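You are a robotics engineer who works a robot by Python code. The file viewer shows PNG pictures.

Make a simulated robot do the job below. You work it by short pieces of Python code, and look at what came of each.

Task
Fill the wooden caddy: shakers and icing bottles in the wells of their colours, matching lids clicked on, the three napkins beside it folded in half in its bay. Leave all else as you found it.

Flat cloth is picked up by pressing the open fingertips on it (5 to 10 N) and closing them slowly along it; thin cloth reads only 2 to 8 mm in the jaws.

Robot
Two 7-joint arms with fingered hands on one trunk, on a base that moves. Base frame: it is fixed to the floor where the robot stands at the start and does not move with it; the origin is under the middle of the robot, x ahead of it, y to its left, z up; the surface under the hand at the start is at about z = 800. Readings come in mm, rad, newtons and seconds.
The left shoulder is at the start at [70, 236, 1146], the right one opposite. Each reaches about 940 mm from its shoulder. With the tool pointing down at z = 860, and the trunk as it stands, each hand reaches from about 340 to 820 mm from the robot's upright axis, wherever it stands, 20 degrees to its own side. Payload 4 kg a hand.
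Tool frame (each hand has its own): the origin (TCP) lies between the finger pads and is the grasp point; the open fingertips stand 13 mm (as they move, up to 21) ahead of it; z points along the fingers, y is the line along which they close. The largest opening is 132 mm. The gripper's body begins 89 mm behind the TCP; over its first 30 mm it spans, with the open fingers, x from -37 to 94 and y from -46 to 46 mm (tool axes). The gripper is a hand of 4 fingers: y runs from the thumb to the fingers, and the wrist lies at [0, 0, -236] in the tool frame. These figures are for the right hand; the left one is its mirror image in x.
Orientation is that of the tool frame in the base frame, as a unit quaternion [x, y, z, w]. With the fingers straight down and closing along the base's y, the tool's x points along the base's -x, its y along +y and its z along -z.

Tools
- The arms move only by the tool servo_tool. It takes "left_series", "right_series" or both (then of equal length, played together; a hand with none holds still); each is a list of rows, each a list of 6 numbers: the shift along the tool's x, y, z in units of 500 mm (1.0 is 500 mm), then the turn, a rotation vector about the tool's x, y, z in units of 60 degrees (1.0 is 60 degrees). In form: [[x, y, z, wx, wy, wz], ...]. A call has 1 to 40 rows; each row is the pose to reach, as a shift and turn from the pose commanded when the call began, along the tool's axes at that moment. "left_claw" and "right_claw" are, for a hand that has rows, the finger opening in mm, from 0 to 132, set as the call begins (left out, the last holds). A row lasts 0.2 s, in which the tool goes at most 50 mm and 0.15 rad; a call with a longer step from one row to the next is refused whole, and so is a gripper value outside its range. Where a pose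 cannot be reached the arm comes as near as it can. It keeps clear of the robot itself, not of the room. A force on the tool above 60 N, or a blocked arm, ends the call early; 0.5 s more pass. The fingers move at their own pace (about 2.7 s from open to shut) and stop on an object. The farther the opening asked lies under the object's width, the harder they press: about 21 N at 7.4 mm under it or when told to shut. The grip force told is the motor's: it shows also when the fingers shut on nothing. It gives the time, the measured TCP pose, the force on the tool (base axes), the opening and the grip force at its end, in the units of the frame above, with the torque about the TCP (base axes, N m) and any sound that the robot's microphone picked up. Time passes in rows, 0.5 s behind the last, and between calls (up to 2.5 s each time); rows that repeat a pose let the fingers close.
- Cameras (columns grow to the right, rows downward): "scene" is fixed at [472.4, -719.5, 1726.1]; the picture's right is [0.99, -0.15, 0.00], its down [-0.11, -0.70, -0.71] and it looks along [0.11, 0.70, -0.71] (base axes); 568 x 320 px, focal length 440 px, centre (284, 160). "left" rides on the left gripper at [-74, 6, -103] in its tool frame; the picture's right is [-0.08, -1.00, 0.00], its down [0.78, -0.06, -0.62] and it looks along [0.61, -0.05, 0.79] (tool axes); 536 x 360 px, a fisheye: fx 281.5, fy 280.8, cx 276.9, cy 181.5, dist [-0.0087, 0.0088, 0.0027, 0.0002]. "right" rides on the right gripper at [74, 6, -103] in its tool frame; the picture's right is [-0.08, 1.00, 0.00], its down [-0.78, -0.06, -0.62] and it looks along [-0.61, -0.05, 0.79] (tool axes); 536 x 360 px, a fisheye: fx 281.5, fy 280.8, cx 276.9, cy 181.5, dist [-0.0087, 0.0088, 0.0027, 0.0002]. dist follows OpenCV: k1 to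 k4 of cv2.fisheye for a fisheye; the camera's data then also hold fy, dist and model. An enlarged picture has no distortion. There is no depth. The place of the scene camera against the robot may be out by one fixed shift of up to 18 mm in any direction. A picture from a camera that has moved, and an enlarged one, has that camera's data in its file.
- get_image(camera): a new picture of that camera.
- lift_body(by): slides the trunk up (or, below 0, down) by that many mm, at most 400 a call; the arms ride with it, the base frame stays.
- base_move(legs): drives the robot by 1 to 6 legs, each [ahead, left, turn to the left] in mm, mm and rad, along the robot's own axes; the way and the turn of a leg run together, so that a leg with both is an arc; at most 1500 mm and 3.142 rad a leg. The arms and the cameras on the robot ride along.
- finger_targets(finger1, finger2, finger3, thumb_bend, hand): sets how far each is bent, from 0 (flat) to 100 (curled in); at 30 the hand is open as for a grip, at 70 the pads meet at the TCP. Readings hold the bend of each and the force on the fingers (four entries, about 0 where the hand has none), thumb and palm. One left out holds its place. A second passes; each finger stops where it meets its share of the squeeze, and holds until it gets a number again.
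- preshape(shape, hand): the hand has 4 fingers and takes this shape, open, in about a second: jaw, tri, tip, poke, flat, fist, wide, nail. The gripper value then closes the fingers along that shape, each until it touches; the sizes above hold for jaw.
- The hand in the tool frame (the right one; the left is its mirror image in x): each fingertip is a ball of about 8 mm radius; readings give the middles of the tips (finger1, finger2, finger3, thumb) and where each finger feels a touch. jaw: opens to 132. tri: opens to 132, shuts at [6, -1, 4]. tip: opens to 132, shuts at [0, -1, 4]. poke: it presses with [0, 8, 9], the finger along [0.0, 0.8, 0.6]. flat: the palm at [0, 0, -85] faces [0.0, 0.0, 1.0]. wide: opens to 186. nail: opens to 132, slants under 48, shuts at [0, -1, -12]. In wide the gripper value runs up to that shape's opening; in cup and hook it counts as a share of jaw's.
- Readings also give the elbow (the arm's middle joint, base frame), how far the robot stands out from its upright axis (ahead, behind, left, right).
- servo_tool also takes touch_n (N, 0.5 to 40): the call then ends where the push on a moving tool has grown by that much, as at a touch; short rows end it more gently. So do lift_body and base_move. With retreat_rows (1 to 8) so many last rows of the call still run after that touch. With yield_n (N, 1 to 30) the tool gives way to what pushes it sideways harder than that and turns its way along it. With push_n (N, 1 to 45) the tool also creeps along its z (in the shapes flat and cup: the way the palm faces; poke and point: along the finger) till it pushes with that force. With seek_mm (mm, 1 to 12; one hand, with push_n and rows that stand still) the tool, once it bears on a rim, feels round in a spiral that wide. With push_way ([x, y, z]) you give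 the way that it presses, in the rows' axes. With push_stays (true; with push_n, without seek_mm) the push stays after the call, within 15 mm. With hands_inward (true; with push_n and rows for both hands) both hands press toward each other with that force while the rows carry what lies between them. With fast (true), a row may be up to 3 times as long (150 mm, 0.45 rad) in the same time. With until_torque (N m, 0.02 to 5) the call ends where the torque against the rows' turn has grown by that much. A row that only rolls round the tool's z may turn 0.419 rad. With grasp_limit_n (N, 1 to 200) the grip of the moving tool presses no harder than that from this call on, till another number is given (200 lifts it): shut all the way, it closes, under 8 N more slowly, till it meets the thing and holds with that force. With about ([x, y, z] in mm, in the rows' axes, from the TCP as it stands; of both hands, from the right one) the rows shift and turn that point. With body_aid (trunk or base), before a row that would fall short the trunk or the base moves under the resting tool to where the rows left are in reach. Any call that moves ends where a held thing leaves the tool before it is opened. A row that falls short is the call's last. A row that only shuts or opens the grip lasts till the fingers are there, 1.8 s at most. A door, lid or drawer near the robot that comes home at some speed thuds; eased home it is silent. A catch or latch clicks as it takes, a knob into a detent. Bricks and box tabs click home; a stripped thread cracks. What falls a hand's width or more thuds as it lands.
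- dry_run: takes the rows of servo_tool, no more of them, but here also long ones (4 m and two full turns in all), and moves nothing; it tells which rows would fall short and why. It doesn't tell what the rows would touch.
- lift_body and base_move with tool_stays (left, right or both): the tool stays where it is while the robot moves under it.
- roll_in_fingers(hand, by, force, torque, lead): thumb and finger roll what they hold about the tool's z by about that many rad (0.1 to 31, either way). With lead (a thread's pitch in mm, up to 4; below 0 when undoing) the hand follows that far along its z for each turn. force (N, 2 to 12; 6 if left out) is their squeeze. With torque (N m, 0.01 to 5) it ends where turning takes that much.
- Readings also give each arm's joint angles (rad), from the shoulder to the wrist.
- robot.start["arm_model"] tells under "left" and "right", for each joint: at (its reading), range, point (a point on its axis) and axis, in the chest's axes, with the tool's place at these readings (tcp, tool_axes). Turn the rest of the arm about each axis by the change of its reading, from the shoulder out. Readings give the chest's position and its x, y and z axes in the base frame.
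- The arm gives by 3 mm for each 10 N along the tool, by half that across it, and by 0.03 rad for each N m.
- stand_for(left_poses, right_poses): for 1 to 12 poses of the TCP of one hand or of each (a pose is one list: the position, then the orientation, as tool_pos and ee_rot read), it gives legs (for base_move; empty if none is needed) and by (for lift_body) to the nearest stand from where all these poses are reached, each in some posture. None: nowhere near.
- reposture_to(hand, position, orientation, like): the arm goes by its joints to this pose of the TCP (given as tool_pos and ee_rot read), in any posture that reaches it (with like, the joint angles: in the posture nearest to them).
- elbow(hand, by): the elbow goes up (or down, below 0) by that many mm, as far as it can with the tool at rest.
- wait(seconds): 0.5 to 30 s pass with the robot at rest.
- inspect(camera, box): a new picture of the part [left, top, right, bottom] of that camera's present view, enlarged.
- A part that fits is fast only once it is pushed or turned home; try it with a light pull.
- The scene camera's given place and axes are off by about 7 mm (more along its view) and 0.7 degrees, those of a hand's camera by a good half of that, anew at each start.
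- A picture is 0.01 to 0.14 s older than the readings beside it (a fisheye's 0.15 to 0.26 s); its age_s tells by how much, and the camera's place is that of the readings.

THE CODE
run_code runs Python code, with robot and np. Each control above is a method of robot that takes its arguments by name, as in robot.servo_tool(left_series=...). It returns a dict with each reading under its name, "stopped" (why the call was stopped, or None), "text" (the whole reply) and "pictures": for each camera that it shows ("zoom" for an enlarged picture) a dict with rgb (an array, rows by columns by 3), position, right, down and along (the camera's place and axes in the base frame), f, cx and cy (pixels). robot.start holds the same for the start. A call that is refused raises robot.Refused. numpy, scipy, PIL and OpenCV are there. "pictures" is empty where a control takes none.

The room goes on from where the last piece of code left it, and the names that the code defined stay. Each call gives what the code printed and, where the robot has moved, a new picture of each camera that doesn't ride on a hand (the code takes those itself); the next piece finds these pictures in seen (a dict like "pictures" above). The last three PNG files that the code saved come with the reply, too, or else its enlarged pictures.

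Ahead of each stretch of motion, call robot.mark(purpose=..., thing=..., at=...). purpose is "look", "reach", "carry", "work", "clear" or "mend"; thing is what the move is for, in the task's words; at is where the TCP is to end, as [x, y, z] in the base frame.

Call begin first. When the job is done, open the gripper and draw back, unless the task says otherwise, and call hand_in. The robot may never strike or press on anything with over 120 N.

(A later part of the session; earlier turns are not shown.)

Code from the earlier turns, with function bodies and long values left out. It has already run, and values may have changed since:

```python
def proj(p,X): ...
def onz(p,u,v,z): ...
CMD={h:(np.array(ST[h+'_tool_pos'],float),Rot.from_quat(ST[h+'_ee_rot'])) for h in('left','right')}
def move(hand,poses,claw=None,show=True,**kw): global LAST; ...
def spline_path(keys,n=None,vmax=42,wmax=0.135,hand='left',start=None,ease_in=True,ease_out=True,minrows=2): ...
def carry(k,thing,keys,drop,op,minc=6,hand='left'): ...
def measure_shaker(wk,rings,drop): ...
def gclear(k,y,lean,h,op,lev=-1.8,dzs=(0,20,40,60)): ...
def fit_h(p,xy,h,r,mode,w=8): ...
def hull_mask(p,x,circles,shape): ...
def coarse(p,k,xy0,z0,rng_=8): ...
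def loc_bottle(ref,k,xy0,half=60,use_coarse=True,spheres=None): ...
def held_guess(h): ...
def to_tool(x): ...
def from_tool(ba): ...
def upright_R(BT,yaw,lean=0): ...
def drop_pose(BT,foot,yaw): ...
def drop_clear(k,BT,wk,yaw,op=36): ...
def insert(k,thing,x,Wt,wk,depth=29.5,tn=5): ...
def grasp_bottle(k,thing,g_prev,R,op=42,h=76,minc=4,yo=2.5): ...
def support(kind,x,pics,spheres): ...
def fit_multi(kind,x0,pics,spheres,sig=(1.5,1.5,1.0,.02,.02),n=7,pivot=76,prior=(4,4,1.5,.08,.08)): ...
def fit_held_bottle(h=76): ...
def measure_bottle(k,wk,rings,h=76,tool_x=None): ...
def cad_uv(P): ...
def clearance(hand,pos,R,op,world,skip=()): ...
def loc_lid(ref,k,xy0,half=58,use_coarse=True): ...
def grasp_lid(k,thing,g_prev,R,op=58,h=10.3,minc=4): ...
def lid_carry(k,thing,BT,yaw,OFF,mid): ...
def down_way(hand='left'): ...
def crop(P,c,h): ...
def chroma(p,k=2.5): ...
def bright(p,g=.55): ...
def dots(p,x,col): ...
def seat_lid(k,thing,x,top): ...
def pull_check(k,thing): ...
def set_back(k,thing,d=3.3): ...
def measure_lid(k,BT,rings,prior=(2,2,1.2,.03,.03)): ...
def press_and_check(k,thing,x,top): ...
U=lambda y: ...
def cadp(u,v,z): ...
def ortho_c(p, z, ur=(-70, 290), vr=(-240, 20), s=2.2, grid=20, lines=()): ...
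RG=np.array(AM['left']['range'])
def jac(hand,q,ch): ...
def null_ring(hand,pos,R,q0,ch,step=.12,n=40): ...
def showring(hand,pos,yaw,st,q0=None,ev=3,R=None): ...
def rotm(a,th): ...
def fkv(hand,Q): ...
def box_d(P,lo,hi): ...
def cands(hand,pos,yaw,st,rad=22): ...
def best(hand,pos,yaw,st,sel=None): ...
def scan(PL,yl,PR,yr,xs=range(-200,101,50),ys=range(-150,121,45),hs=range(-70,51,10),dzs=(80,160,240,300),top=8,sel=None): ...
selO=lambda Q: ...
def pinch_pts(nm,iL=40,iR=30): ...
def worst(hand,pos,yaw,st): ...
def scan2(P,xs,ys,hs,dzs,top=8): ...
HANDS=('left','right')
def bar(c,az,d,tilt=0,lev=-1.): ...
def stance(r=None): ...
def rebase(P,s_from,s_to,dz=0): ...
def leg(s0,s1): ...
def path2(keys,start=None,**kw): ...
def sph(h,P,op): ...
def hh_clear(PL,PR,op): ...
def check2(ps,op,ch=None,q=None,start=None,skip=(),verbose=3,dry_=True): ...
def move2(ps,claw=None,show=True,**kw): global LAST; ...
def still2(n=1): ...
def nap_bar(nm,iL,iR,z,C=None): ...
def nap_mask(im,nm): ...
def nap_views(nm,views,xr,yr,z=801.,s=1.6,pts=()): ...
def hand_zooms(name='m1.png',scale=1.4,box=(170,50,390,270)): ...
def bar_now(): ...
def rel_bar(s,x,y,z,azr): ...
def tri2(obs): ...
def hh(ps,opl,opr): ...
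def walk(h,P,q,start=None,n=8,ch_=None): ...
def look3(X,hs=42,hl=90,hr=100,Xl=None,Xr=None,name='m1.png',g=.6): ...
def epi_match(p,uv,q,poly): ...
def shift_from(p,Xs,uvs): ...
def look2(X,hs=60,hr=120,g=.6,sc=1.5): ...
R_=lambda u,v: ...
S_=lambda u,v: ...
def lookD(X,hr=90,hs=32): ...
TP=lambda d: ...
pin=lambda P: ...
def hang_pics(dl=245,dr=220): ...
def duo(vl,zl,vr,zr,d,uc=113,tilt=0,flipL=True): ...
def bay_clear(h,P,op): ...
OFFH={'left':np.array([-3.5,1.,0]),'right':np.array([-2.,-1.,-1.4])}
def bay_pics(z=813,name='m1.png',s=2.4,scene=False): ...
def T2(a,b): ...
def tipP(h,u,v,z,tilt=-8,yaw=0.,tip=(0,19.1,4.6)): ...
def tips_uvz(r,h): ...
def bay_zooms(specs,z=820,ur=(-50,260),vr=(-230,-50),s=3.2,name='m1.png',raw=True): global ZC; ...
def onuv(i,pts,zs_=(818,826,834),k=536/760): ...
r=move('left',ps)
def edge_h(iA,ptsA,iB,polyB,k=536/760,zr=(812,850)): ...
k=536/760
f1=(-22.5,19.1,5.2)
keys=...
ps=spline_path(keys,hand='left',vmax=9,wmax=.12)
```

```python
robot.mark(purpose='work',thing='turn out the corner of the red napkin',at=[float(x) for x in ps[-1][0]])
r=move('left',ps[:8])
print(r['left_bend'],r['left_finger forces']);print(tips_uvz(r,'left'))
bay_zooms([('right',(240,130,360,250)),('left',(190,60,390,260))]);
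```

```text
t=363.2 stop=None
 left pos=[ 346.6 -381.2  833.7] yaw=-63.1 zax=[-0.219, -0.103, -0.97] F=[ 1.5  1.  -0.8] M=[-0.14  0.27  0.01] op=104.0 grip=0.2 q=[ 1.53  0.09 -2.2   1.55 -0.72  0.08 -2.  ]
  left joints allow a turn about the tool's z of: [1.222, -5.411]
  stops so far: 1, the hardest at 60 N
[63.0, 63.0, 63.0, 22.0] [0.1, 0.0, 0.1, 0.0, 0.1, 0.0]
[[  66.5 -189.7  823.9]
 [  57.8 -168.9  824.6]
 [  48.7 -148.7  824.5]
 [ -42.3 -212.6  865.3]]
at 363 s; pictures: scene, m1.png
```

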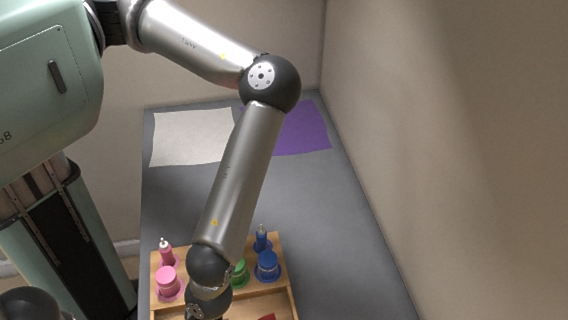

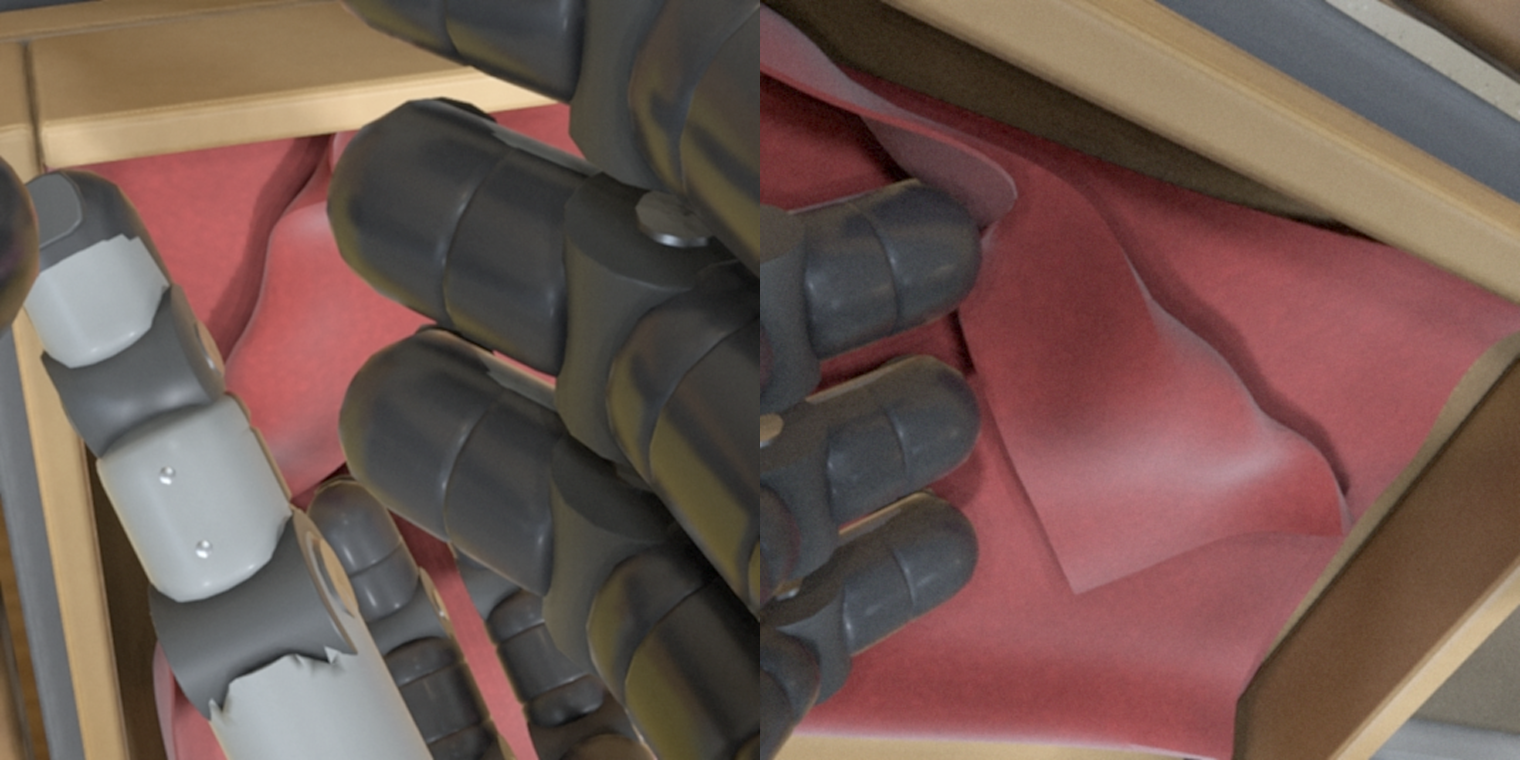

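```python
print('edge');onuv(1,[(317,593),(260,480),(215,370),(200,318),(228,232),(256,190),(220,155),(110,105),(10,60)],(818,824,830))
print('hem');onuv(1,[(330,200),(400,305),(460,370),(510,420),(570,465),(588,530)],(818,824,830))
print('side');onuv(1,[(400,570),(500,535),(582,537)],(818,824,830))
print('lower');onuv(1,[(758,335),(620,243),(330,140)],(814,))
print(np.ravel(cad_uv(ZC[1]['position'])),ZC[1]['position'][2])
bay_pics(818)
```

```text
edge
   818 [(16, -137), (37, -157), (51, -173), (56, -180), (58, -192), (57, -198), (62, -201), (76, -201), (87, -201)]
   824 [(20, -142), (40, -161), (53, -176), (58, -183), (60, -194), (59, -200), (64, -202), (77, -203), (88, -203)]
   830 [(25, -148), (43, -165), (56, -179), (60, -185), (62, -196), (61, -202), (66, -204), (78, -204), (88, -205)]
hem
   818 [(47, -201), (31, -191), (16, -185), (3, -180), (-13, -175), (-27, -164)]
   824 [(50, -202), (34, -193), (21, -187), (8, -182), (-7, -178), (-20, -167)]
   830 [(53, -204), (38, -195), (25, -190), (13, -185), (-1, -181), (-13, -171)]
side
   818 [(4, -146), (-10, -158), (-27, -162)]
   824 [(9, -151), (-4, -162), (-20, -166)]
   830 [(14, -155), (1, -166), (-13, -170)]
lower
   814 [(-34, -206), (2, -210), (49, -207)]
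[  95.62 -231.19] 927.3029500314126
at 363 s; pictures: m1.png
```

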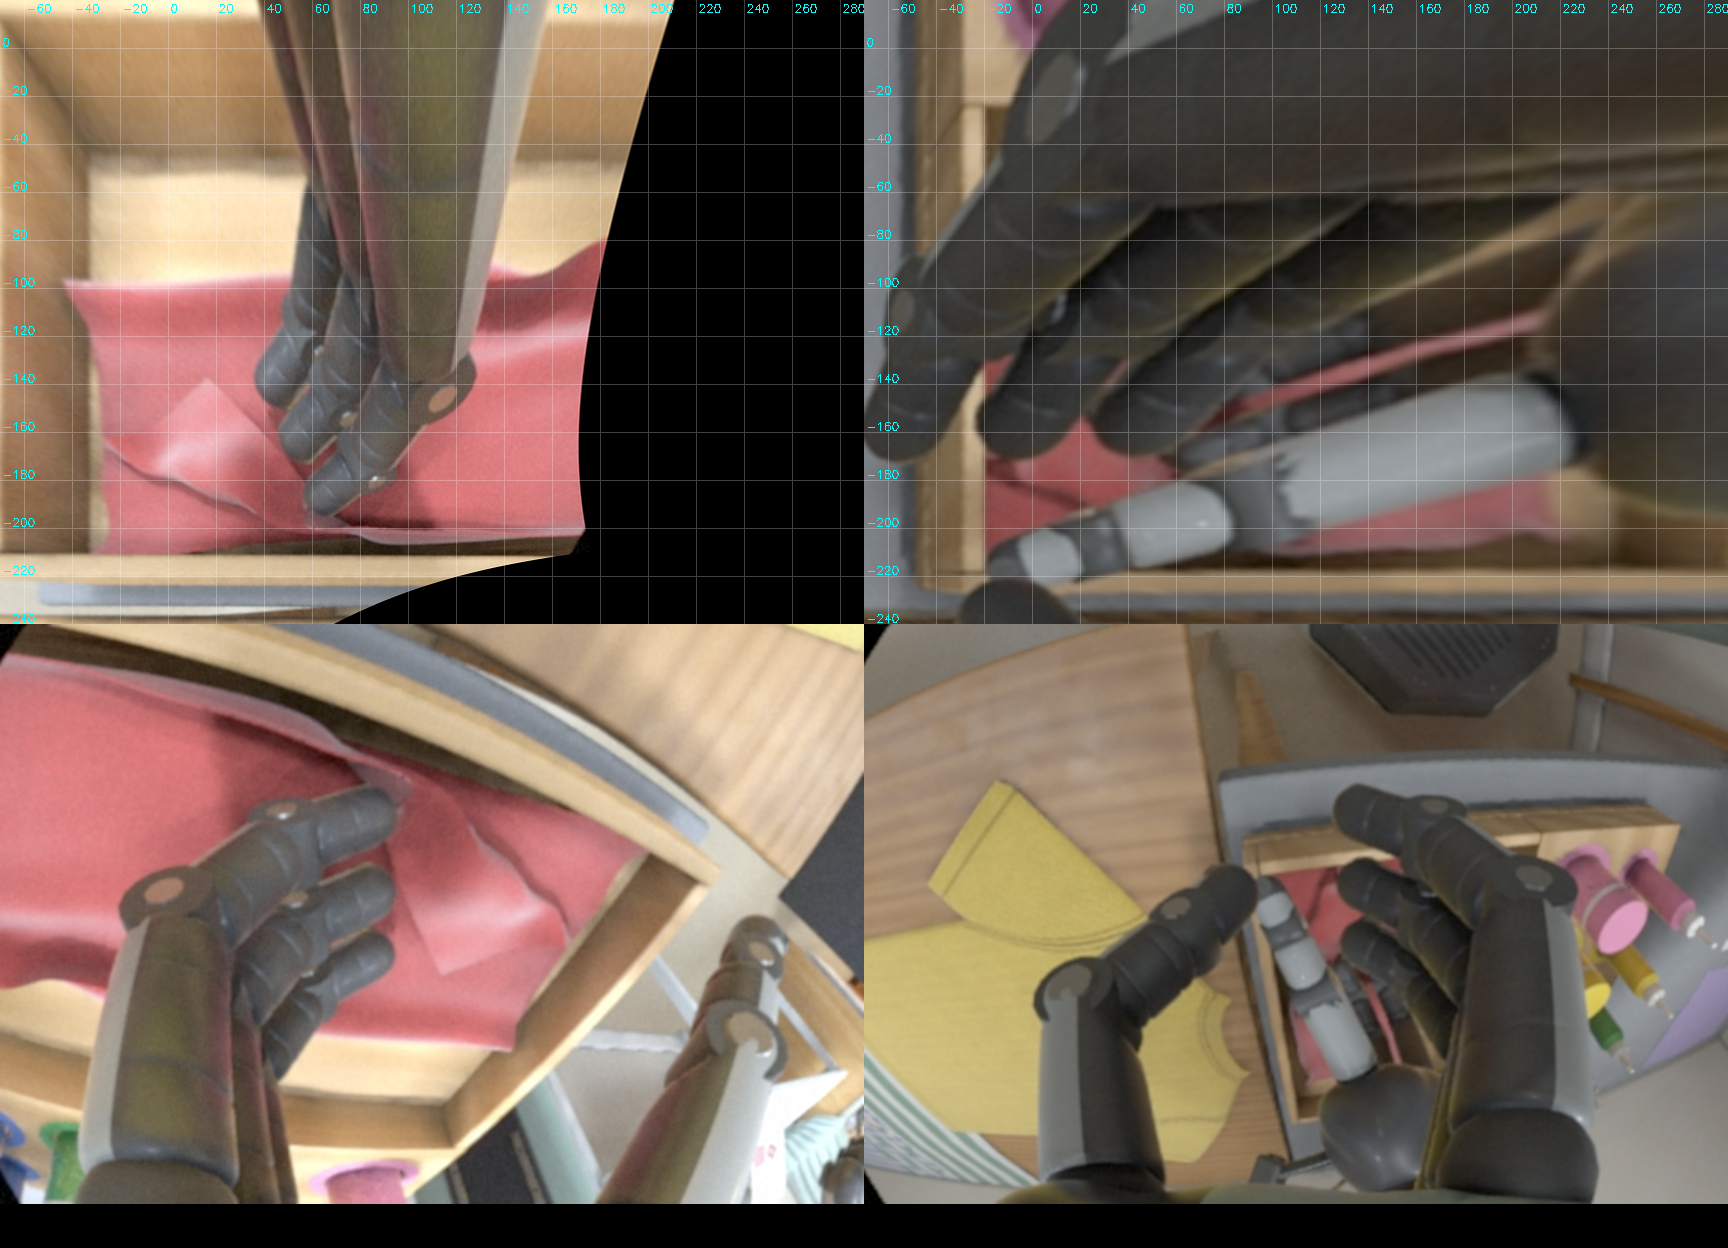

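```python
keys=[tipP('left',u,v,z,-14,y) for u,v,z,y in [(54,-158,823,-52),(45,-158,822,-45),(34,-176,822,-33),(24,-191,822.5,-18),(17,-203,825,-3)]]
pl=spline_path(keys,hand='left',vmax=7,wmax=.10)
pr=cadp(-100,-225,990)+OFFH['right'];prr=spline_path([(pr,CMD['right'][1])],n=7,hand='right');prr=prr+[prr[-1]]*(len(pl)-7)
ps={'left':pl,'right':prr};print(len(pl));check2(ps,22,skip=('caddy',),verbose=0)
print('hh open',round(min(hh_clear(a,b,132) for a,b in zip(pl,prr)),1))
for i,P in enumerate(pl):
    T=P[1].apply(np.array(r['left_fingertips']))+P[0]-OFFH['left'];u,v=cad_uv(T);print(i,np.column_stack([u,v,T[:,2]]).round().tolist())
```

```text
14
left ik err 0.1 elbow-wall 282 joint margin [1.45 0.42 0.37 0.88 0.51 1.67 1.03] clear (np.float64(74.07863021966472), 'yS')
right ik err 0.0 elbow-wall 839 joint margin [1.06 1.09 0.39 0.34 0.38 1.86 2.49] clear (np.float64(170.20689263044073), 'pL')
rows 14 hand-hand 31.8
dry: every row is in reach
hh open 39.1
0 [[69.0, -186.0, 823.0], [59.0, -166.0, 824.0], [49.0, -146.0, 823.0], [-39.0, -214.0, 864.0]]
1 [[69.0, -180.0, 823.0], [57.0, -161.0, 823.0], [45.0, -142.0, 823.0], [-36.0, -219.0, 864.0]]
2 [[68.0, -176.0, 822.0], [54.0, -158.0, 823.0], [41.0, -141.0, 823.0], [-32.0, -225.0, 864.0]]
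3 [[63.0, -174.0, 822.0], [48.0, -158.0, 822.0], [33.0, -142.0, 822.0], [-32.0, -232.0, 863.0]]
4 [[59.0, -175.0, 821.0], [42.0, -160.0, 822.0], [25.0, -146.0, 822.0], [-31.0, -241.0, 863.0]]
5 [[56.0, -180.0, 821.0], [39.0, -166.0, 822.0], [21.0, -152.0, 822.0], [-29.0, -251.0, 863.0]]
6 [[54.0, -185.0, 821.0], [36.0, -172.0, 822.0], [18.0, -159.0, 822.0], [-27.0, -261.0, 863.0]]
7 [[52.0, -189.0, 821.0], [33.0, -177.0, 822.0], [14.0, -166.0, 822.0], [-24.0, -271.0, 863.0]]
8 [[49.0, -193.0, 822.0], [29.0, -183.0, 822.0], [9.0, -173.0, 822.0], [-19.0, -281.0, 863.0]]
9 [[47.0, -197.0, 822.0], [25.0, -188.0, 822.0], [5.0, -181.0, 822.0], [-13.0, -291.0, 863.0]]
10 [[44.0, -199.0, 822.0], [22.0, -193.0, 823.0], [1.0, -188.0, 822.0], [-6.0, -299.0, 863.0]]
11 [[42.0, -202.0, 823.0], [20.0, -198.0, 824.0], [-2.0, -195.0, 823.0], [2.0, -306.0, 864.0]]
12 [[40.0, -204.0, 824.0], [18.0, -201.0, 824.0], [-4.0, -200.0, 824.0], [8.0, -310.0, 865.0]]
13 [[39.0, -204.0, 824.0], [17.0, -203.0, 825.0], [-5.0, -202.0, 825.0], [12.0, -312.0, 866.0]]
at 363 s; pictures: scene
```

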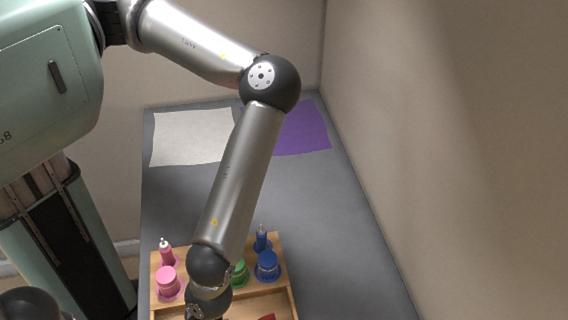

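```python
robot.mark(purpose='work',thing='turn out the corner of the red napkin',at=[float(x) for x in pl[-1][0]])
r=move2({h:ps[h][:8] for h in HANDS})
print(r['left_bend'],r['left_finger forces']);print(tips_uvz(r,'left'))
bay_zooms([('right',(240,130,360,250)),('left',(190,60,390,260))]);
```

```text
t=365.9 stop=None
 left pos=[ 329.3 -399.1  831.4] yaw=-28.1 zax=[-0.12, -0.216, -0.969] F=[0.  0.3 0. ] M=[-0.05  0.    0.  ] op=103.3 grip=0.0 q=[ 1.43  0.1  -2.07  1.6  -0.81 -0.2  -1.42]
 right pos=[ 209.1 -442.2  988.4] yaw=4.9 zax=[-0.013, 0.157, -0.988] F=[-0.3  0.2  0.2] M=[-0.06 -0.02  0.02] op=22.4 grip=0.0 q=[ 1.91  0.78 -2.15  2.18 -1.09  0.15  0.48]
  left joints allow a turn about the tool's z of: [1.92, -4.887]
  right joints allow a turn about the tool's z of: [2.443, -3.491]
  stops so far: 1, the hardest at 60 N
[63.0, 63.0, 63.0, 25.0] [0.0, 0.0, 0.0, 0.0, 0.0, 0.0]
[[  51.6 -189.8  821.6]
 [  32.5 -177.8  822.2]
 [  13.4 -166.5  822. ]
 [ -24.2 -270.4  864.1]]
at 366 s; pictures: scene, m1.png
```

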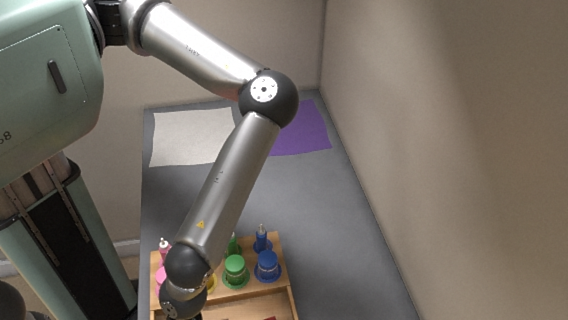

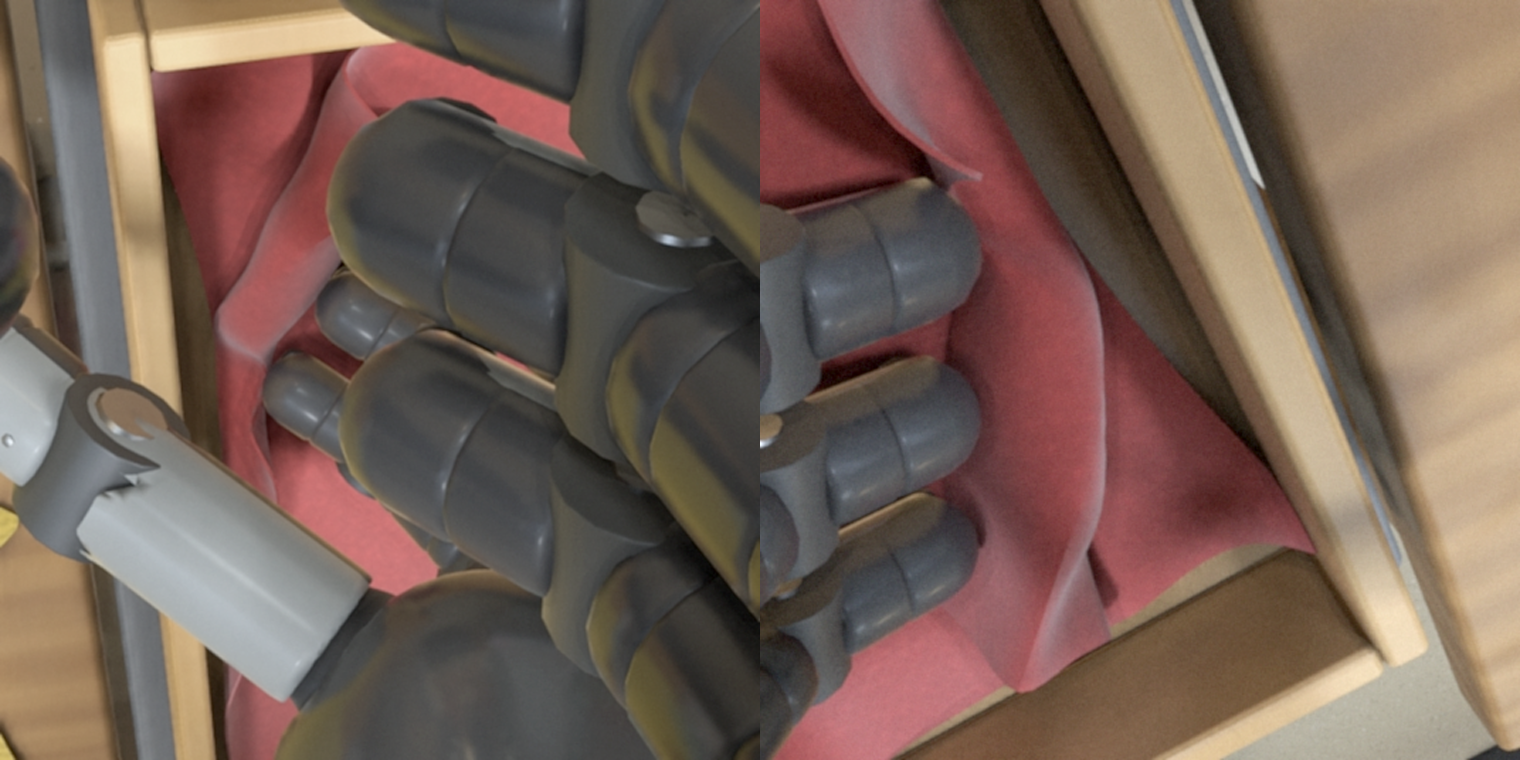

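```python
r=move('left',pl[8:])
print(r['left_bend'],r['left_finger forces']);print(tips_uvz(r,'left'))
bay_zooms([('right',(240,130,360,250)),('left',(170,60,390,280))]);
```

```text
t=367.5 stop=None
 left pos=[ 323.7 -426.8  834.3] yaw=0.5 zax=[-0.003, -0.236, -0.972] F=[-0.9  0.3  0.8] M=[ 0.04 -0.14  0.03] op=104.6 grip=0.0 q=[ 1.36  0.02 -1.96  1.51 -0.96 -0.34 -0.92]
  left joints allow a turn about the tool's z of: [2.443, -4.538]
  stops so far: 1, the hardest at 60 N
[63.0, 63.0, 63.0, 26.0] [0.0, 0.1, 0.0, 0.2, 0.0, 0.0]
[[  39.5 -203.9  824.6]
 [  17.  -202.5  825.3]
 [  -5.1 -201.7  825.1]
 [  10.9 -311.6  865.6]]
at 368 s; pictures: scene, m1.png
```

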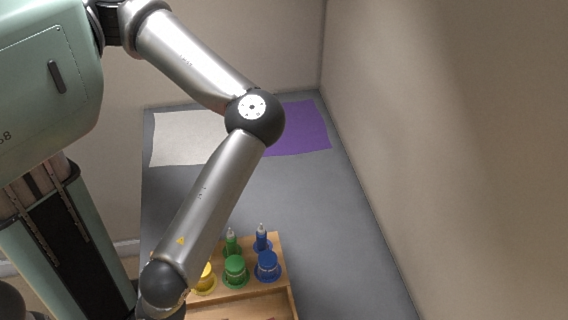

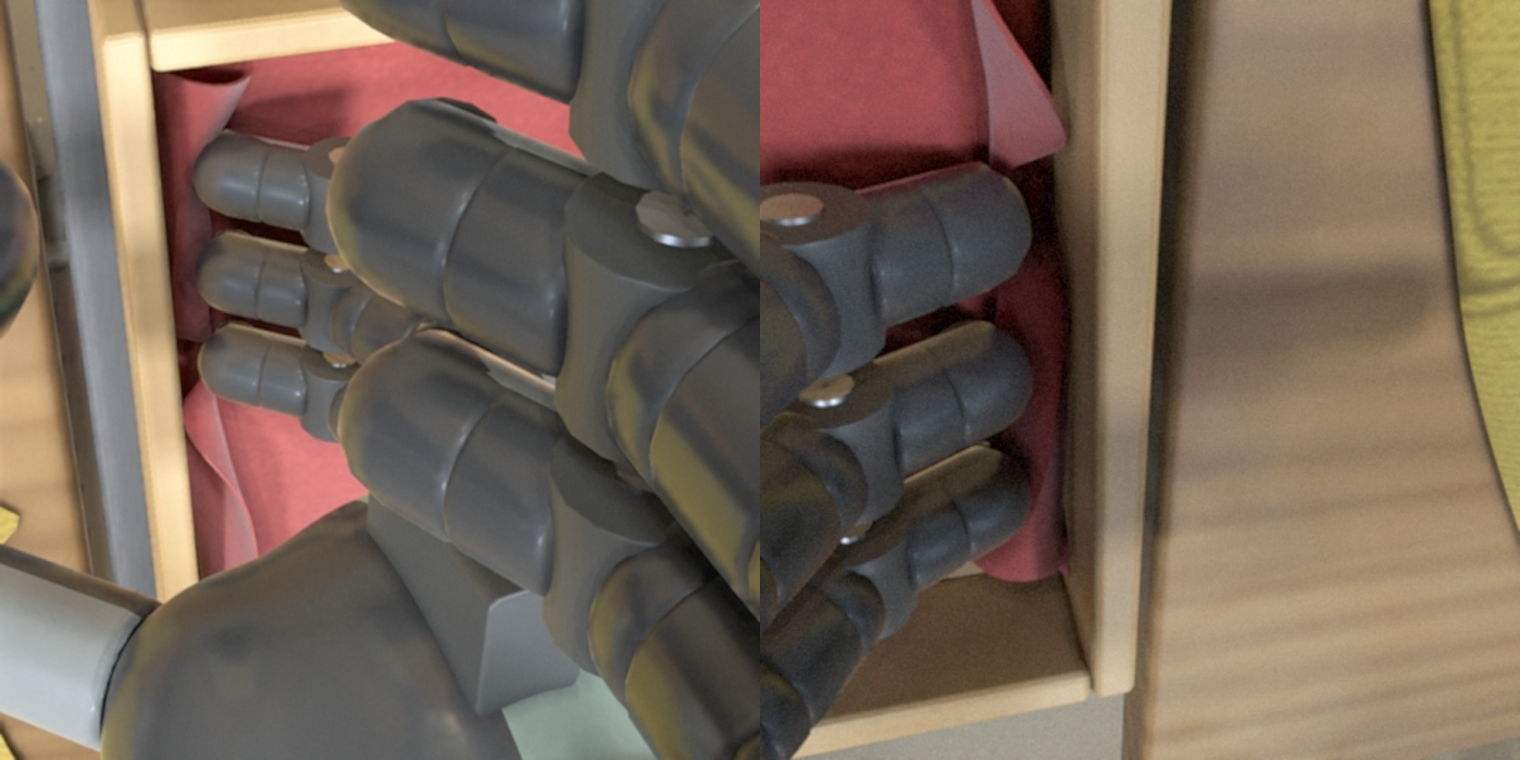

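```python
keys=[tipP('left',u,v,z,-14,y) for u,v,z,y in [(17,-204.5,836,-2),(18,-206,850,-2),(34,-188,868,-4),(50,-150,872,-6)]]
pl=spline_path(keys,hand='left',vmax=14,wmax=.10)
check2({'left':pl,'right':[CMD['right']]*len(pl)},22,skip=('caddy',),verbose=0)
r=move('left',pl)
print(r['left_bend'],r['left_finger forces']);print(tips_uvz(r,'left'))
bay_pics(818)
```

```text
left ik err 0.1 elbow-wall 269 joint margin [1.51 0.42 0.61 0.72 0.44 1.66 2.09] clear (np.float64(72.51834865003119), 'pL')
right ik err 0.0 elbow-wall 870 joint margin [1.07 1.17 0.42 0.34 0.37 1.86 2.52] clear (np.float64(210.24962194500526), 'pL')
rows 9 hand-hand 26.7
dry: every row is in reach
t=369.7 stop=None
 left pos=[ 352.4 -372.2  882.1] yaw=-2.3 zax=[-0.013, -0.24, -0.971] F=[-0.6  0.   0.3] M=[ 0.01 -0.12  0.03] op=104.6 grip=0.0 q=[ 1.46  0.21 -1.95  1.81 -1.01 -0.35 -0.89]
  left joints allow a turn about the tool's z of: [2.443, -4.014]
  stops so far: 1, the hardest at 60 N
[63.0, 63.0, 63.0, 26.0] [0.0, 0.0, 0.0, 0.0, 0.0, 0.1]
[[  72.3 -152.4  872.4]
 [  49.8 -149.9  873. ]
 [  27.8 -148.   872.8]
 [  38.5 -258.3  913.7]]
at 370 s; pictures: scene, m1.png
```

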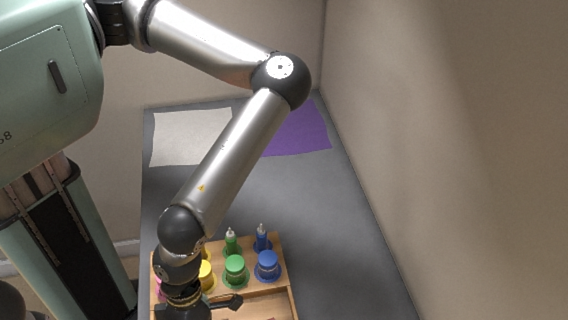

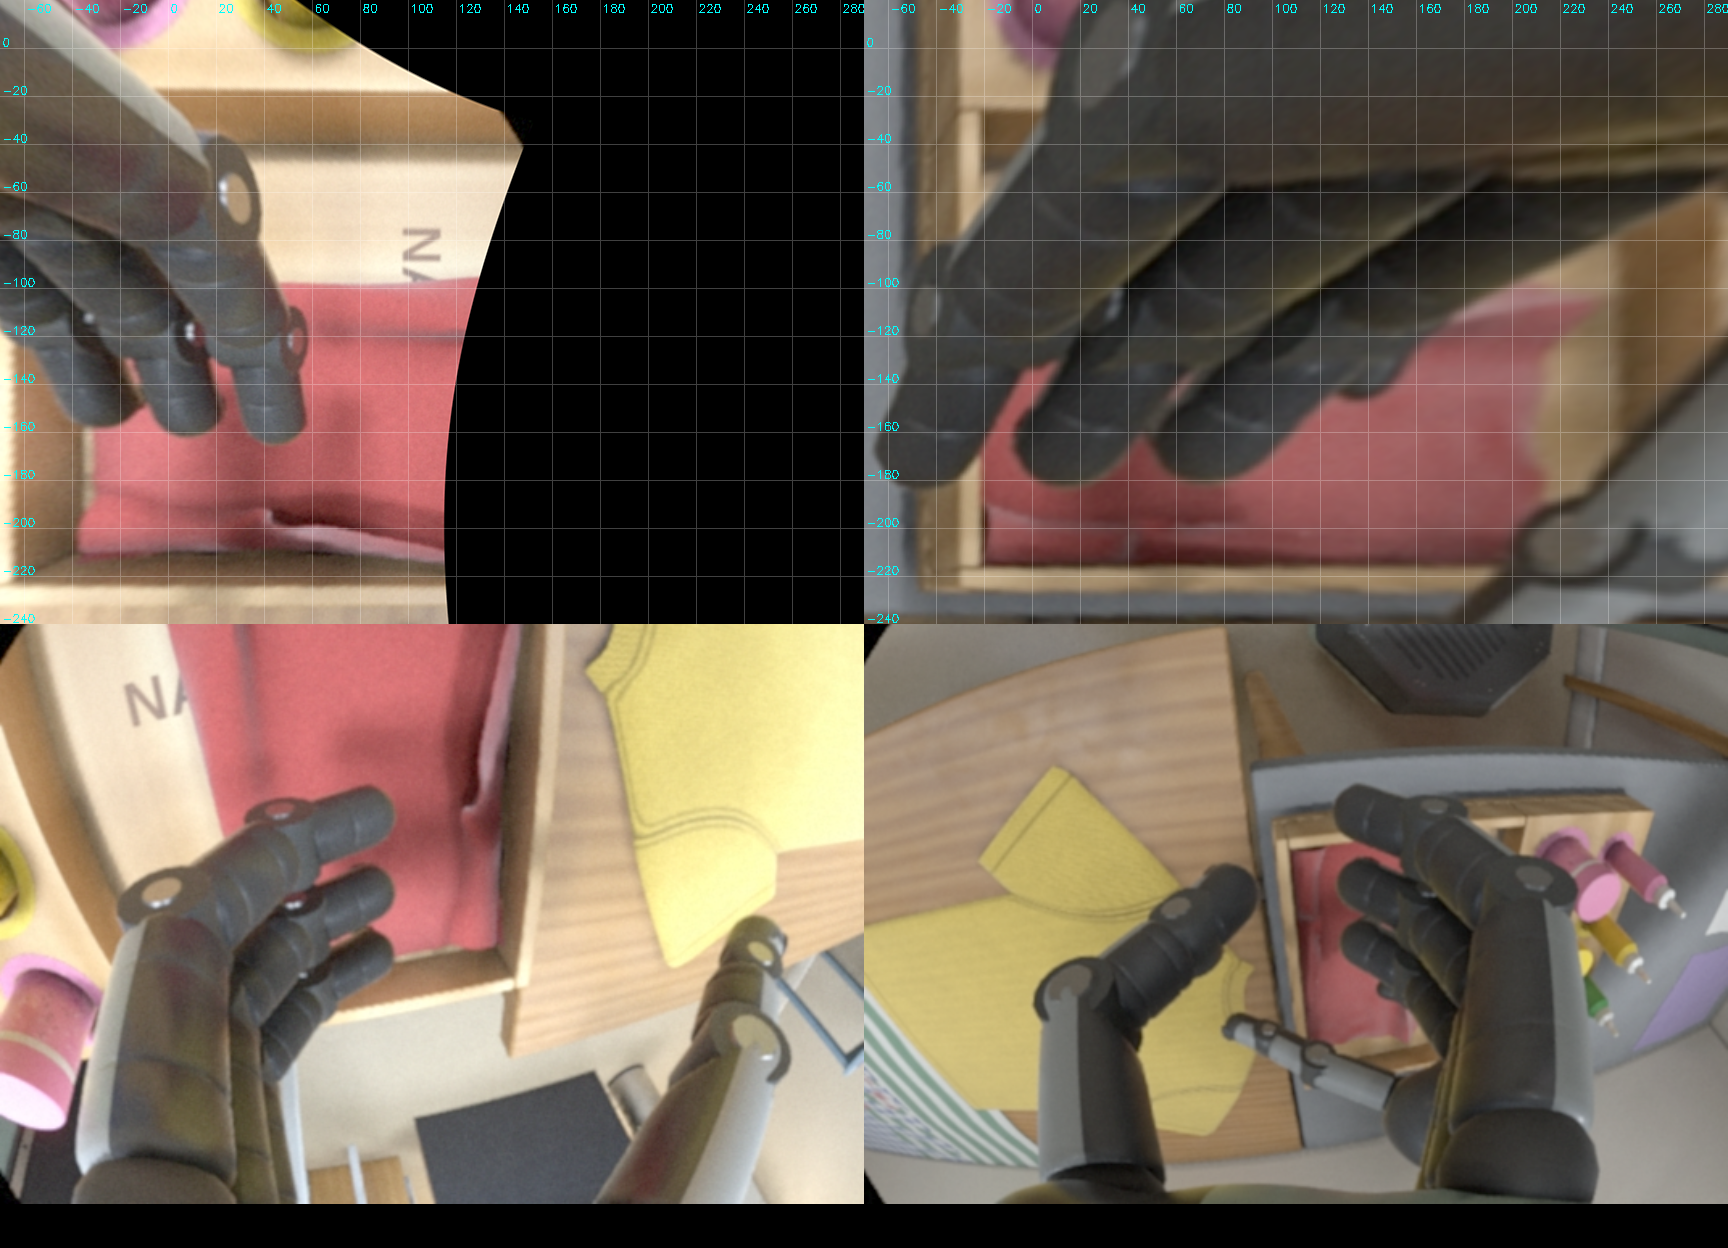

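```python
bay_zooms([('left',(250,110,360,220)),('left',(250,10,370,130)),('right',(245,125,335,215)),('right',(255,195,345,285))]);
```

```text
at 370 s; pictures: m1.png
```

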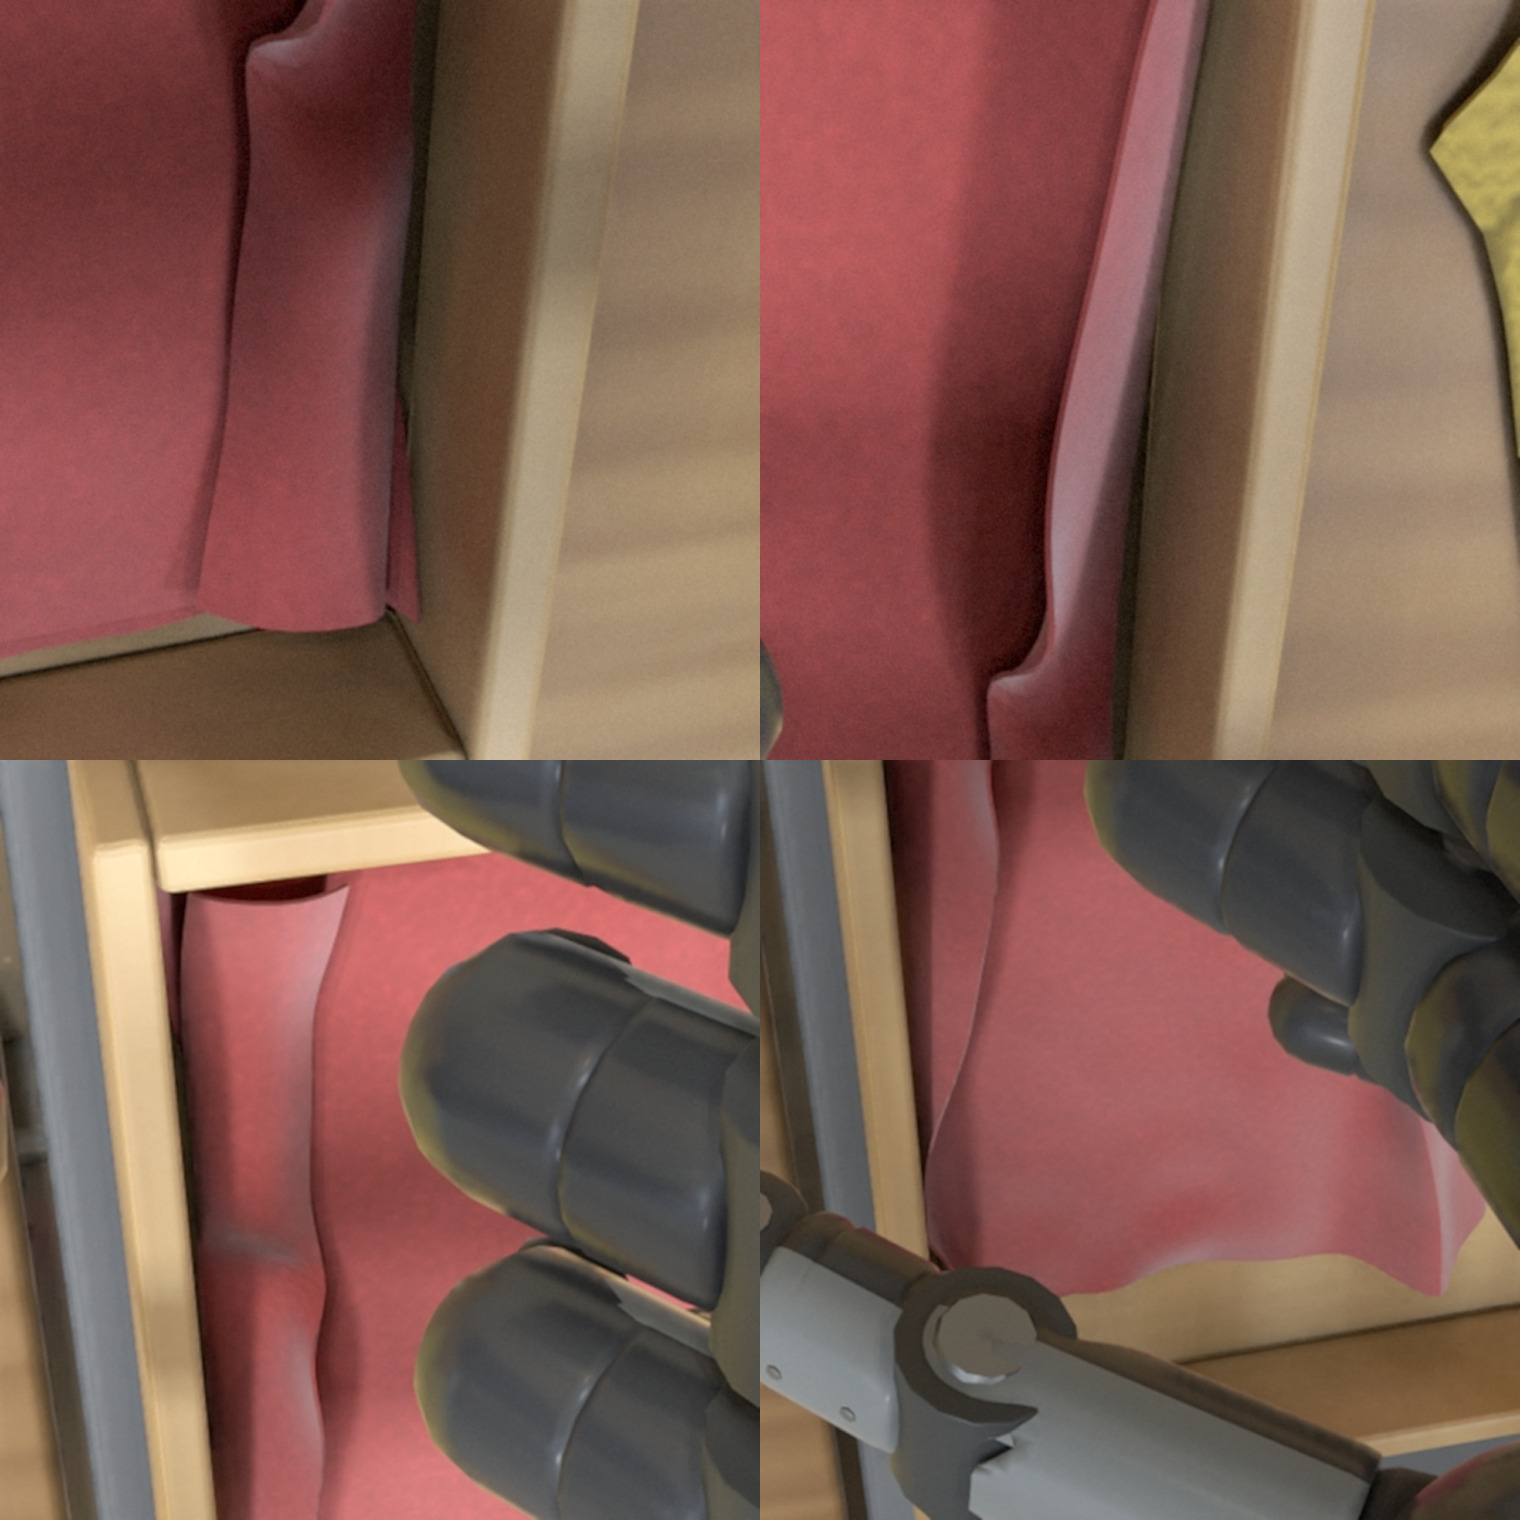

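```python
keys=[tipP('left',u,v,z,t,y) for u,v,z,t,y in [(92,-138,845,-11,-2),(98,-134,826,-8,0)]]
pl=spline_path(keys,hand='left',vmax=20,wmax=.10)+[tipP('left',98,-134,z,-8,0) for z in (822.5,820,819)]
end=tipP('left',102,-100,819,-8,0)
check2({'left':pl+[end],'right':[CMD['right']]*(len(pl)+1)},22,skip=('caddy',),verbose=0);print(bay_clear('left',end,22))
S_=sph('left',end,22);u,v=cad_uv(S_[:,:3]-OFFH['left']);print('to block',(box_d(np.column_stack([u,v,S_[:,2]]),np.array((-42,-44,800)),np.array((258,102,841.7)))-S_[:,3]).min())
robot.mark(purpose='reach',thing='red napkin',at=[float(x) for x in pl[-1][0]])
r=move('left',pl)
print(r['left_bend'],r['left_finger forces']);print(tips_uvz(r,'left'))
bay_pics(818)
```

```text
left ik err 0.1 elbow-wall 251 joint margin [1.51 0.63 0.54 0.73 0.46 1.67 2.05] clear (np.float64(22.19228786674286), 'yS')
right ik err 0.0 elbow-wall 870 joint margin [1.06 1.17 0.42 0.34 0.38 1.86 2.52] clear (np.float64(210.24962194500526), 'pL')
rows 10 hand-hand 81.0
dry: every row is in reach
-1.6
to block 15.42495728345327
t=371.9 stop=None
 left pos=[ 400.9 -354.   828.6] yaw=3.6 zax=[0.006, -0.134, -0.991] F=[-1.6  0.9  5.5] M=[ 0.12 -0.15  0.03] op=104.0 grip=0.0 q=[ 1.39  0.23 -1.99  1.63 -1.   -0.28 -0.95]
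  left joints allow a turn about the tool's z of: [2.269, -4.189]
  stops so far: 1, the hardest at 60 N
[64.0, 64.0, 64.0, 26.0] [0.0, 0.0, 0.0, 0.0, 0.1, 0.0]
[[ 120.2 -133.8  820.8]
 [  97.7 -135.5  821.6]
 [  75.5 -134.1  821.2]
 [  97.4 -246.5  850.1]]
at 372 s; pictures: scene, m1.png
```

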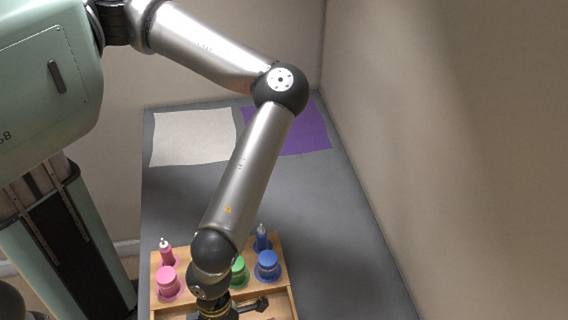

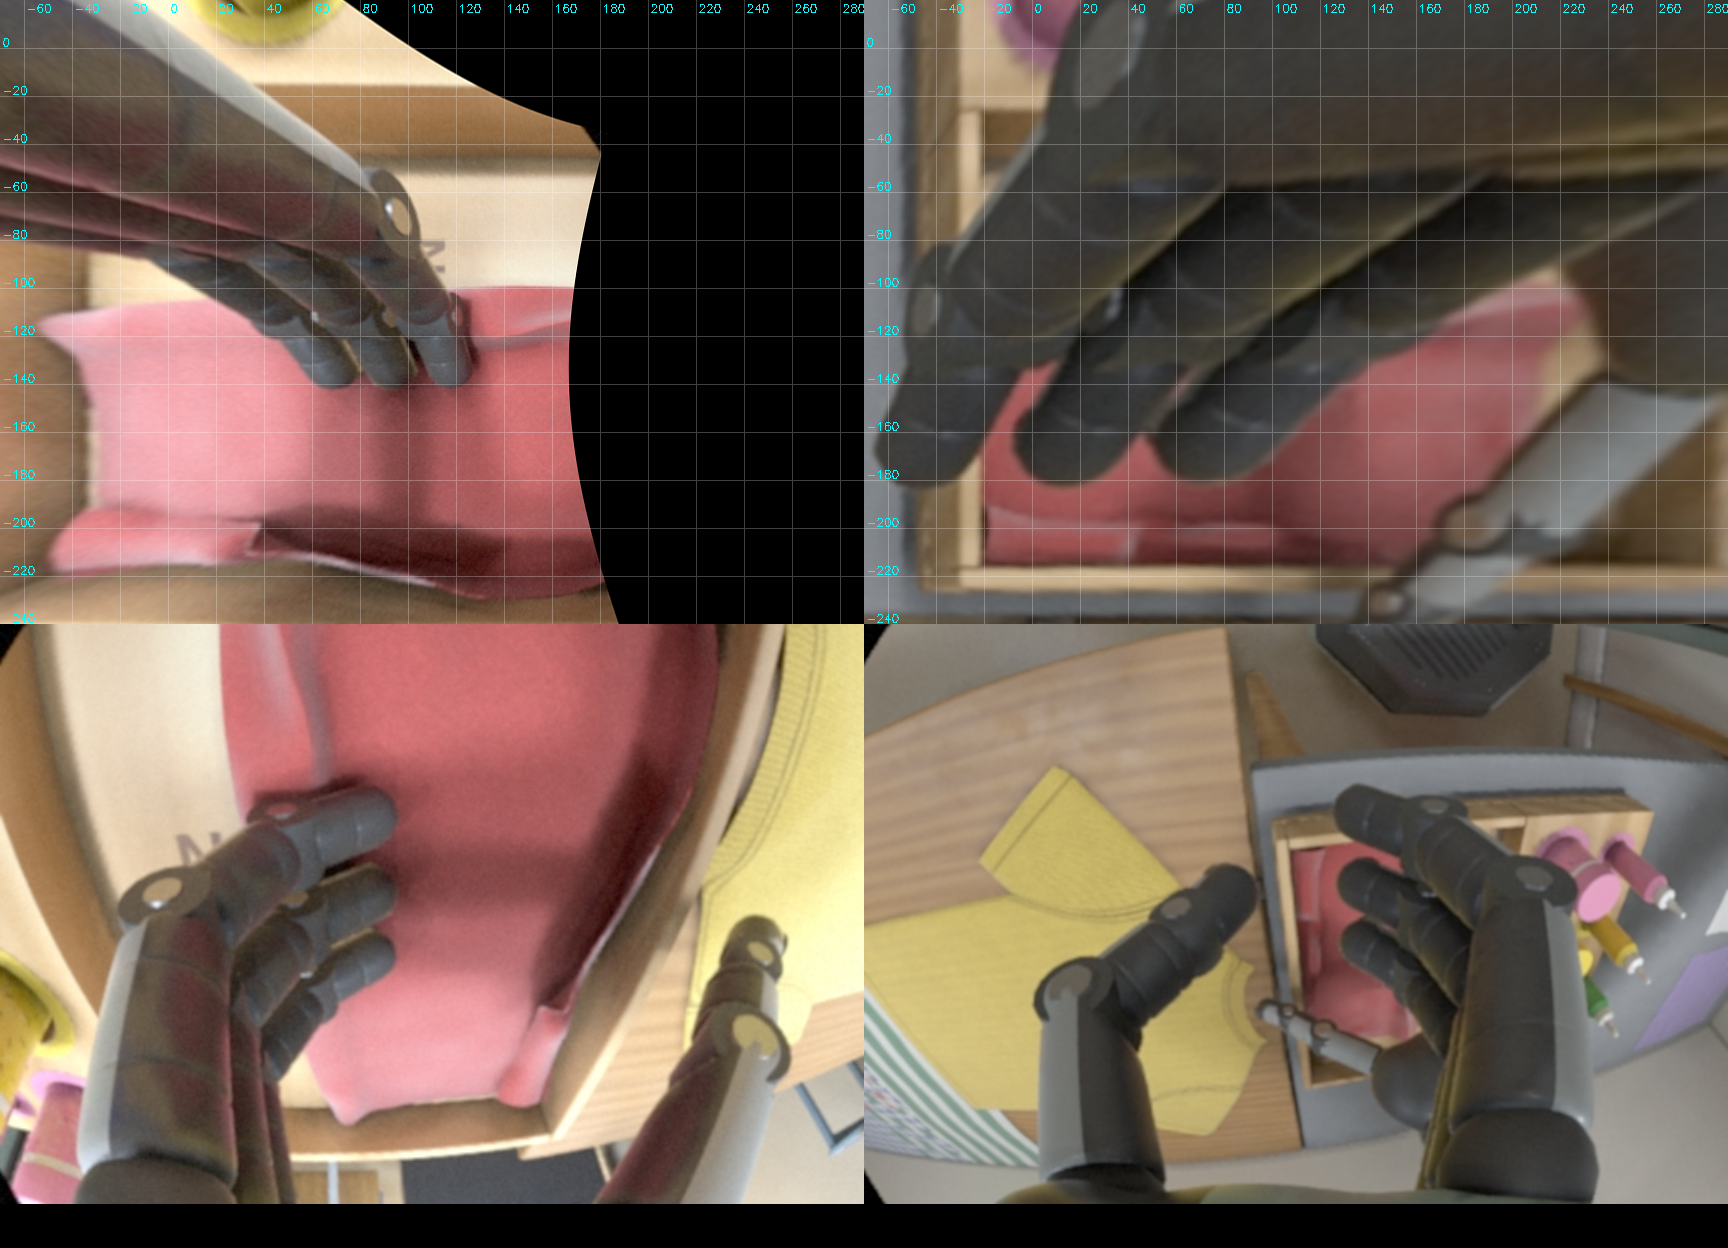

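```python
keys=[tipP('left',99,-131,820.3,-9,0),tipP('left',102,-116,820.3,-11,0),tipP('left',106,-99,820.3,-11,0)]
pl=spline_path(keys,hand='left',vmax=6,wmax=.03)
check2({'left':pl,'right':[CMD['right']]*len(pl)},22,skip=('caddy',),verbose=0)
robot.mark(purpose='work',thing='slide the red napkin off the wall',at=[float(x) for x in pl[-1][0]])
r=move('left',pl)
print(r['left_bend'],r['left_finger forces']);print(tips_uvz(r,'left'))
bay_pics(818)
```

```text
left ik err 0.1 elbow-wall 243 joint margin [1.58 0.65 0.54 0.73 0.48 1.62 2.04] clear (np.float64(18.85909157848781), 'yS')
right ik err 0.0 elbow-wall 870 joint margin [1.07 1.17 0.42 0.35 0.38 1.86 2.52] clear (np.float64(210.24962194500526), 'pL')
rows 8 hand-hand 125.8
dry: every row is in reach
t=373.8 stop=None
 left pos=[ 407.2 -318.5  829.3] yaw=3.6 zax=[0.012, -0.189, -0.982] F=[-1.2 -1.1  2.6] M=[ 0.08 -0.13  0.02] op=103.6 grip=0.0 q=[ 1.39  0.36 -2.02  1.8  -0.94 -0.39 -0.95]
  left joints allow a turn about the tool's z of: [2.269, -4.189]
  stops so far: 1, the hardest at 60 N
[64.0, 64.0, 64.0, 26.0] [0.0, 0.0, 0.0, 0.1, 0.1, 0.1]
[[ 129.2 -100.4  820.7]
 [ 106.2 -100.8  821.4]
 [  83.9 -100.8  821.3]
 [ 105.8 -210.1  856.1]]
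at 374 s; pictures: scene, m1.png
```

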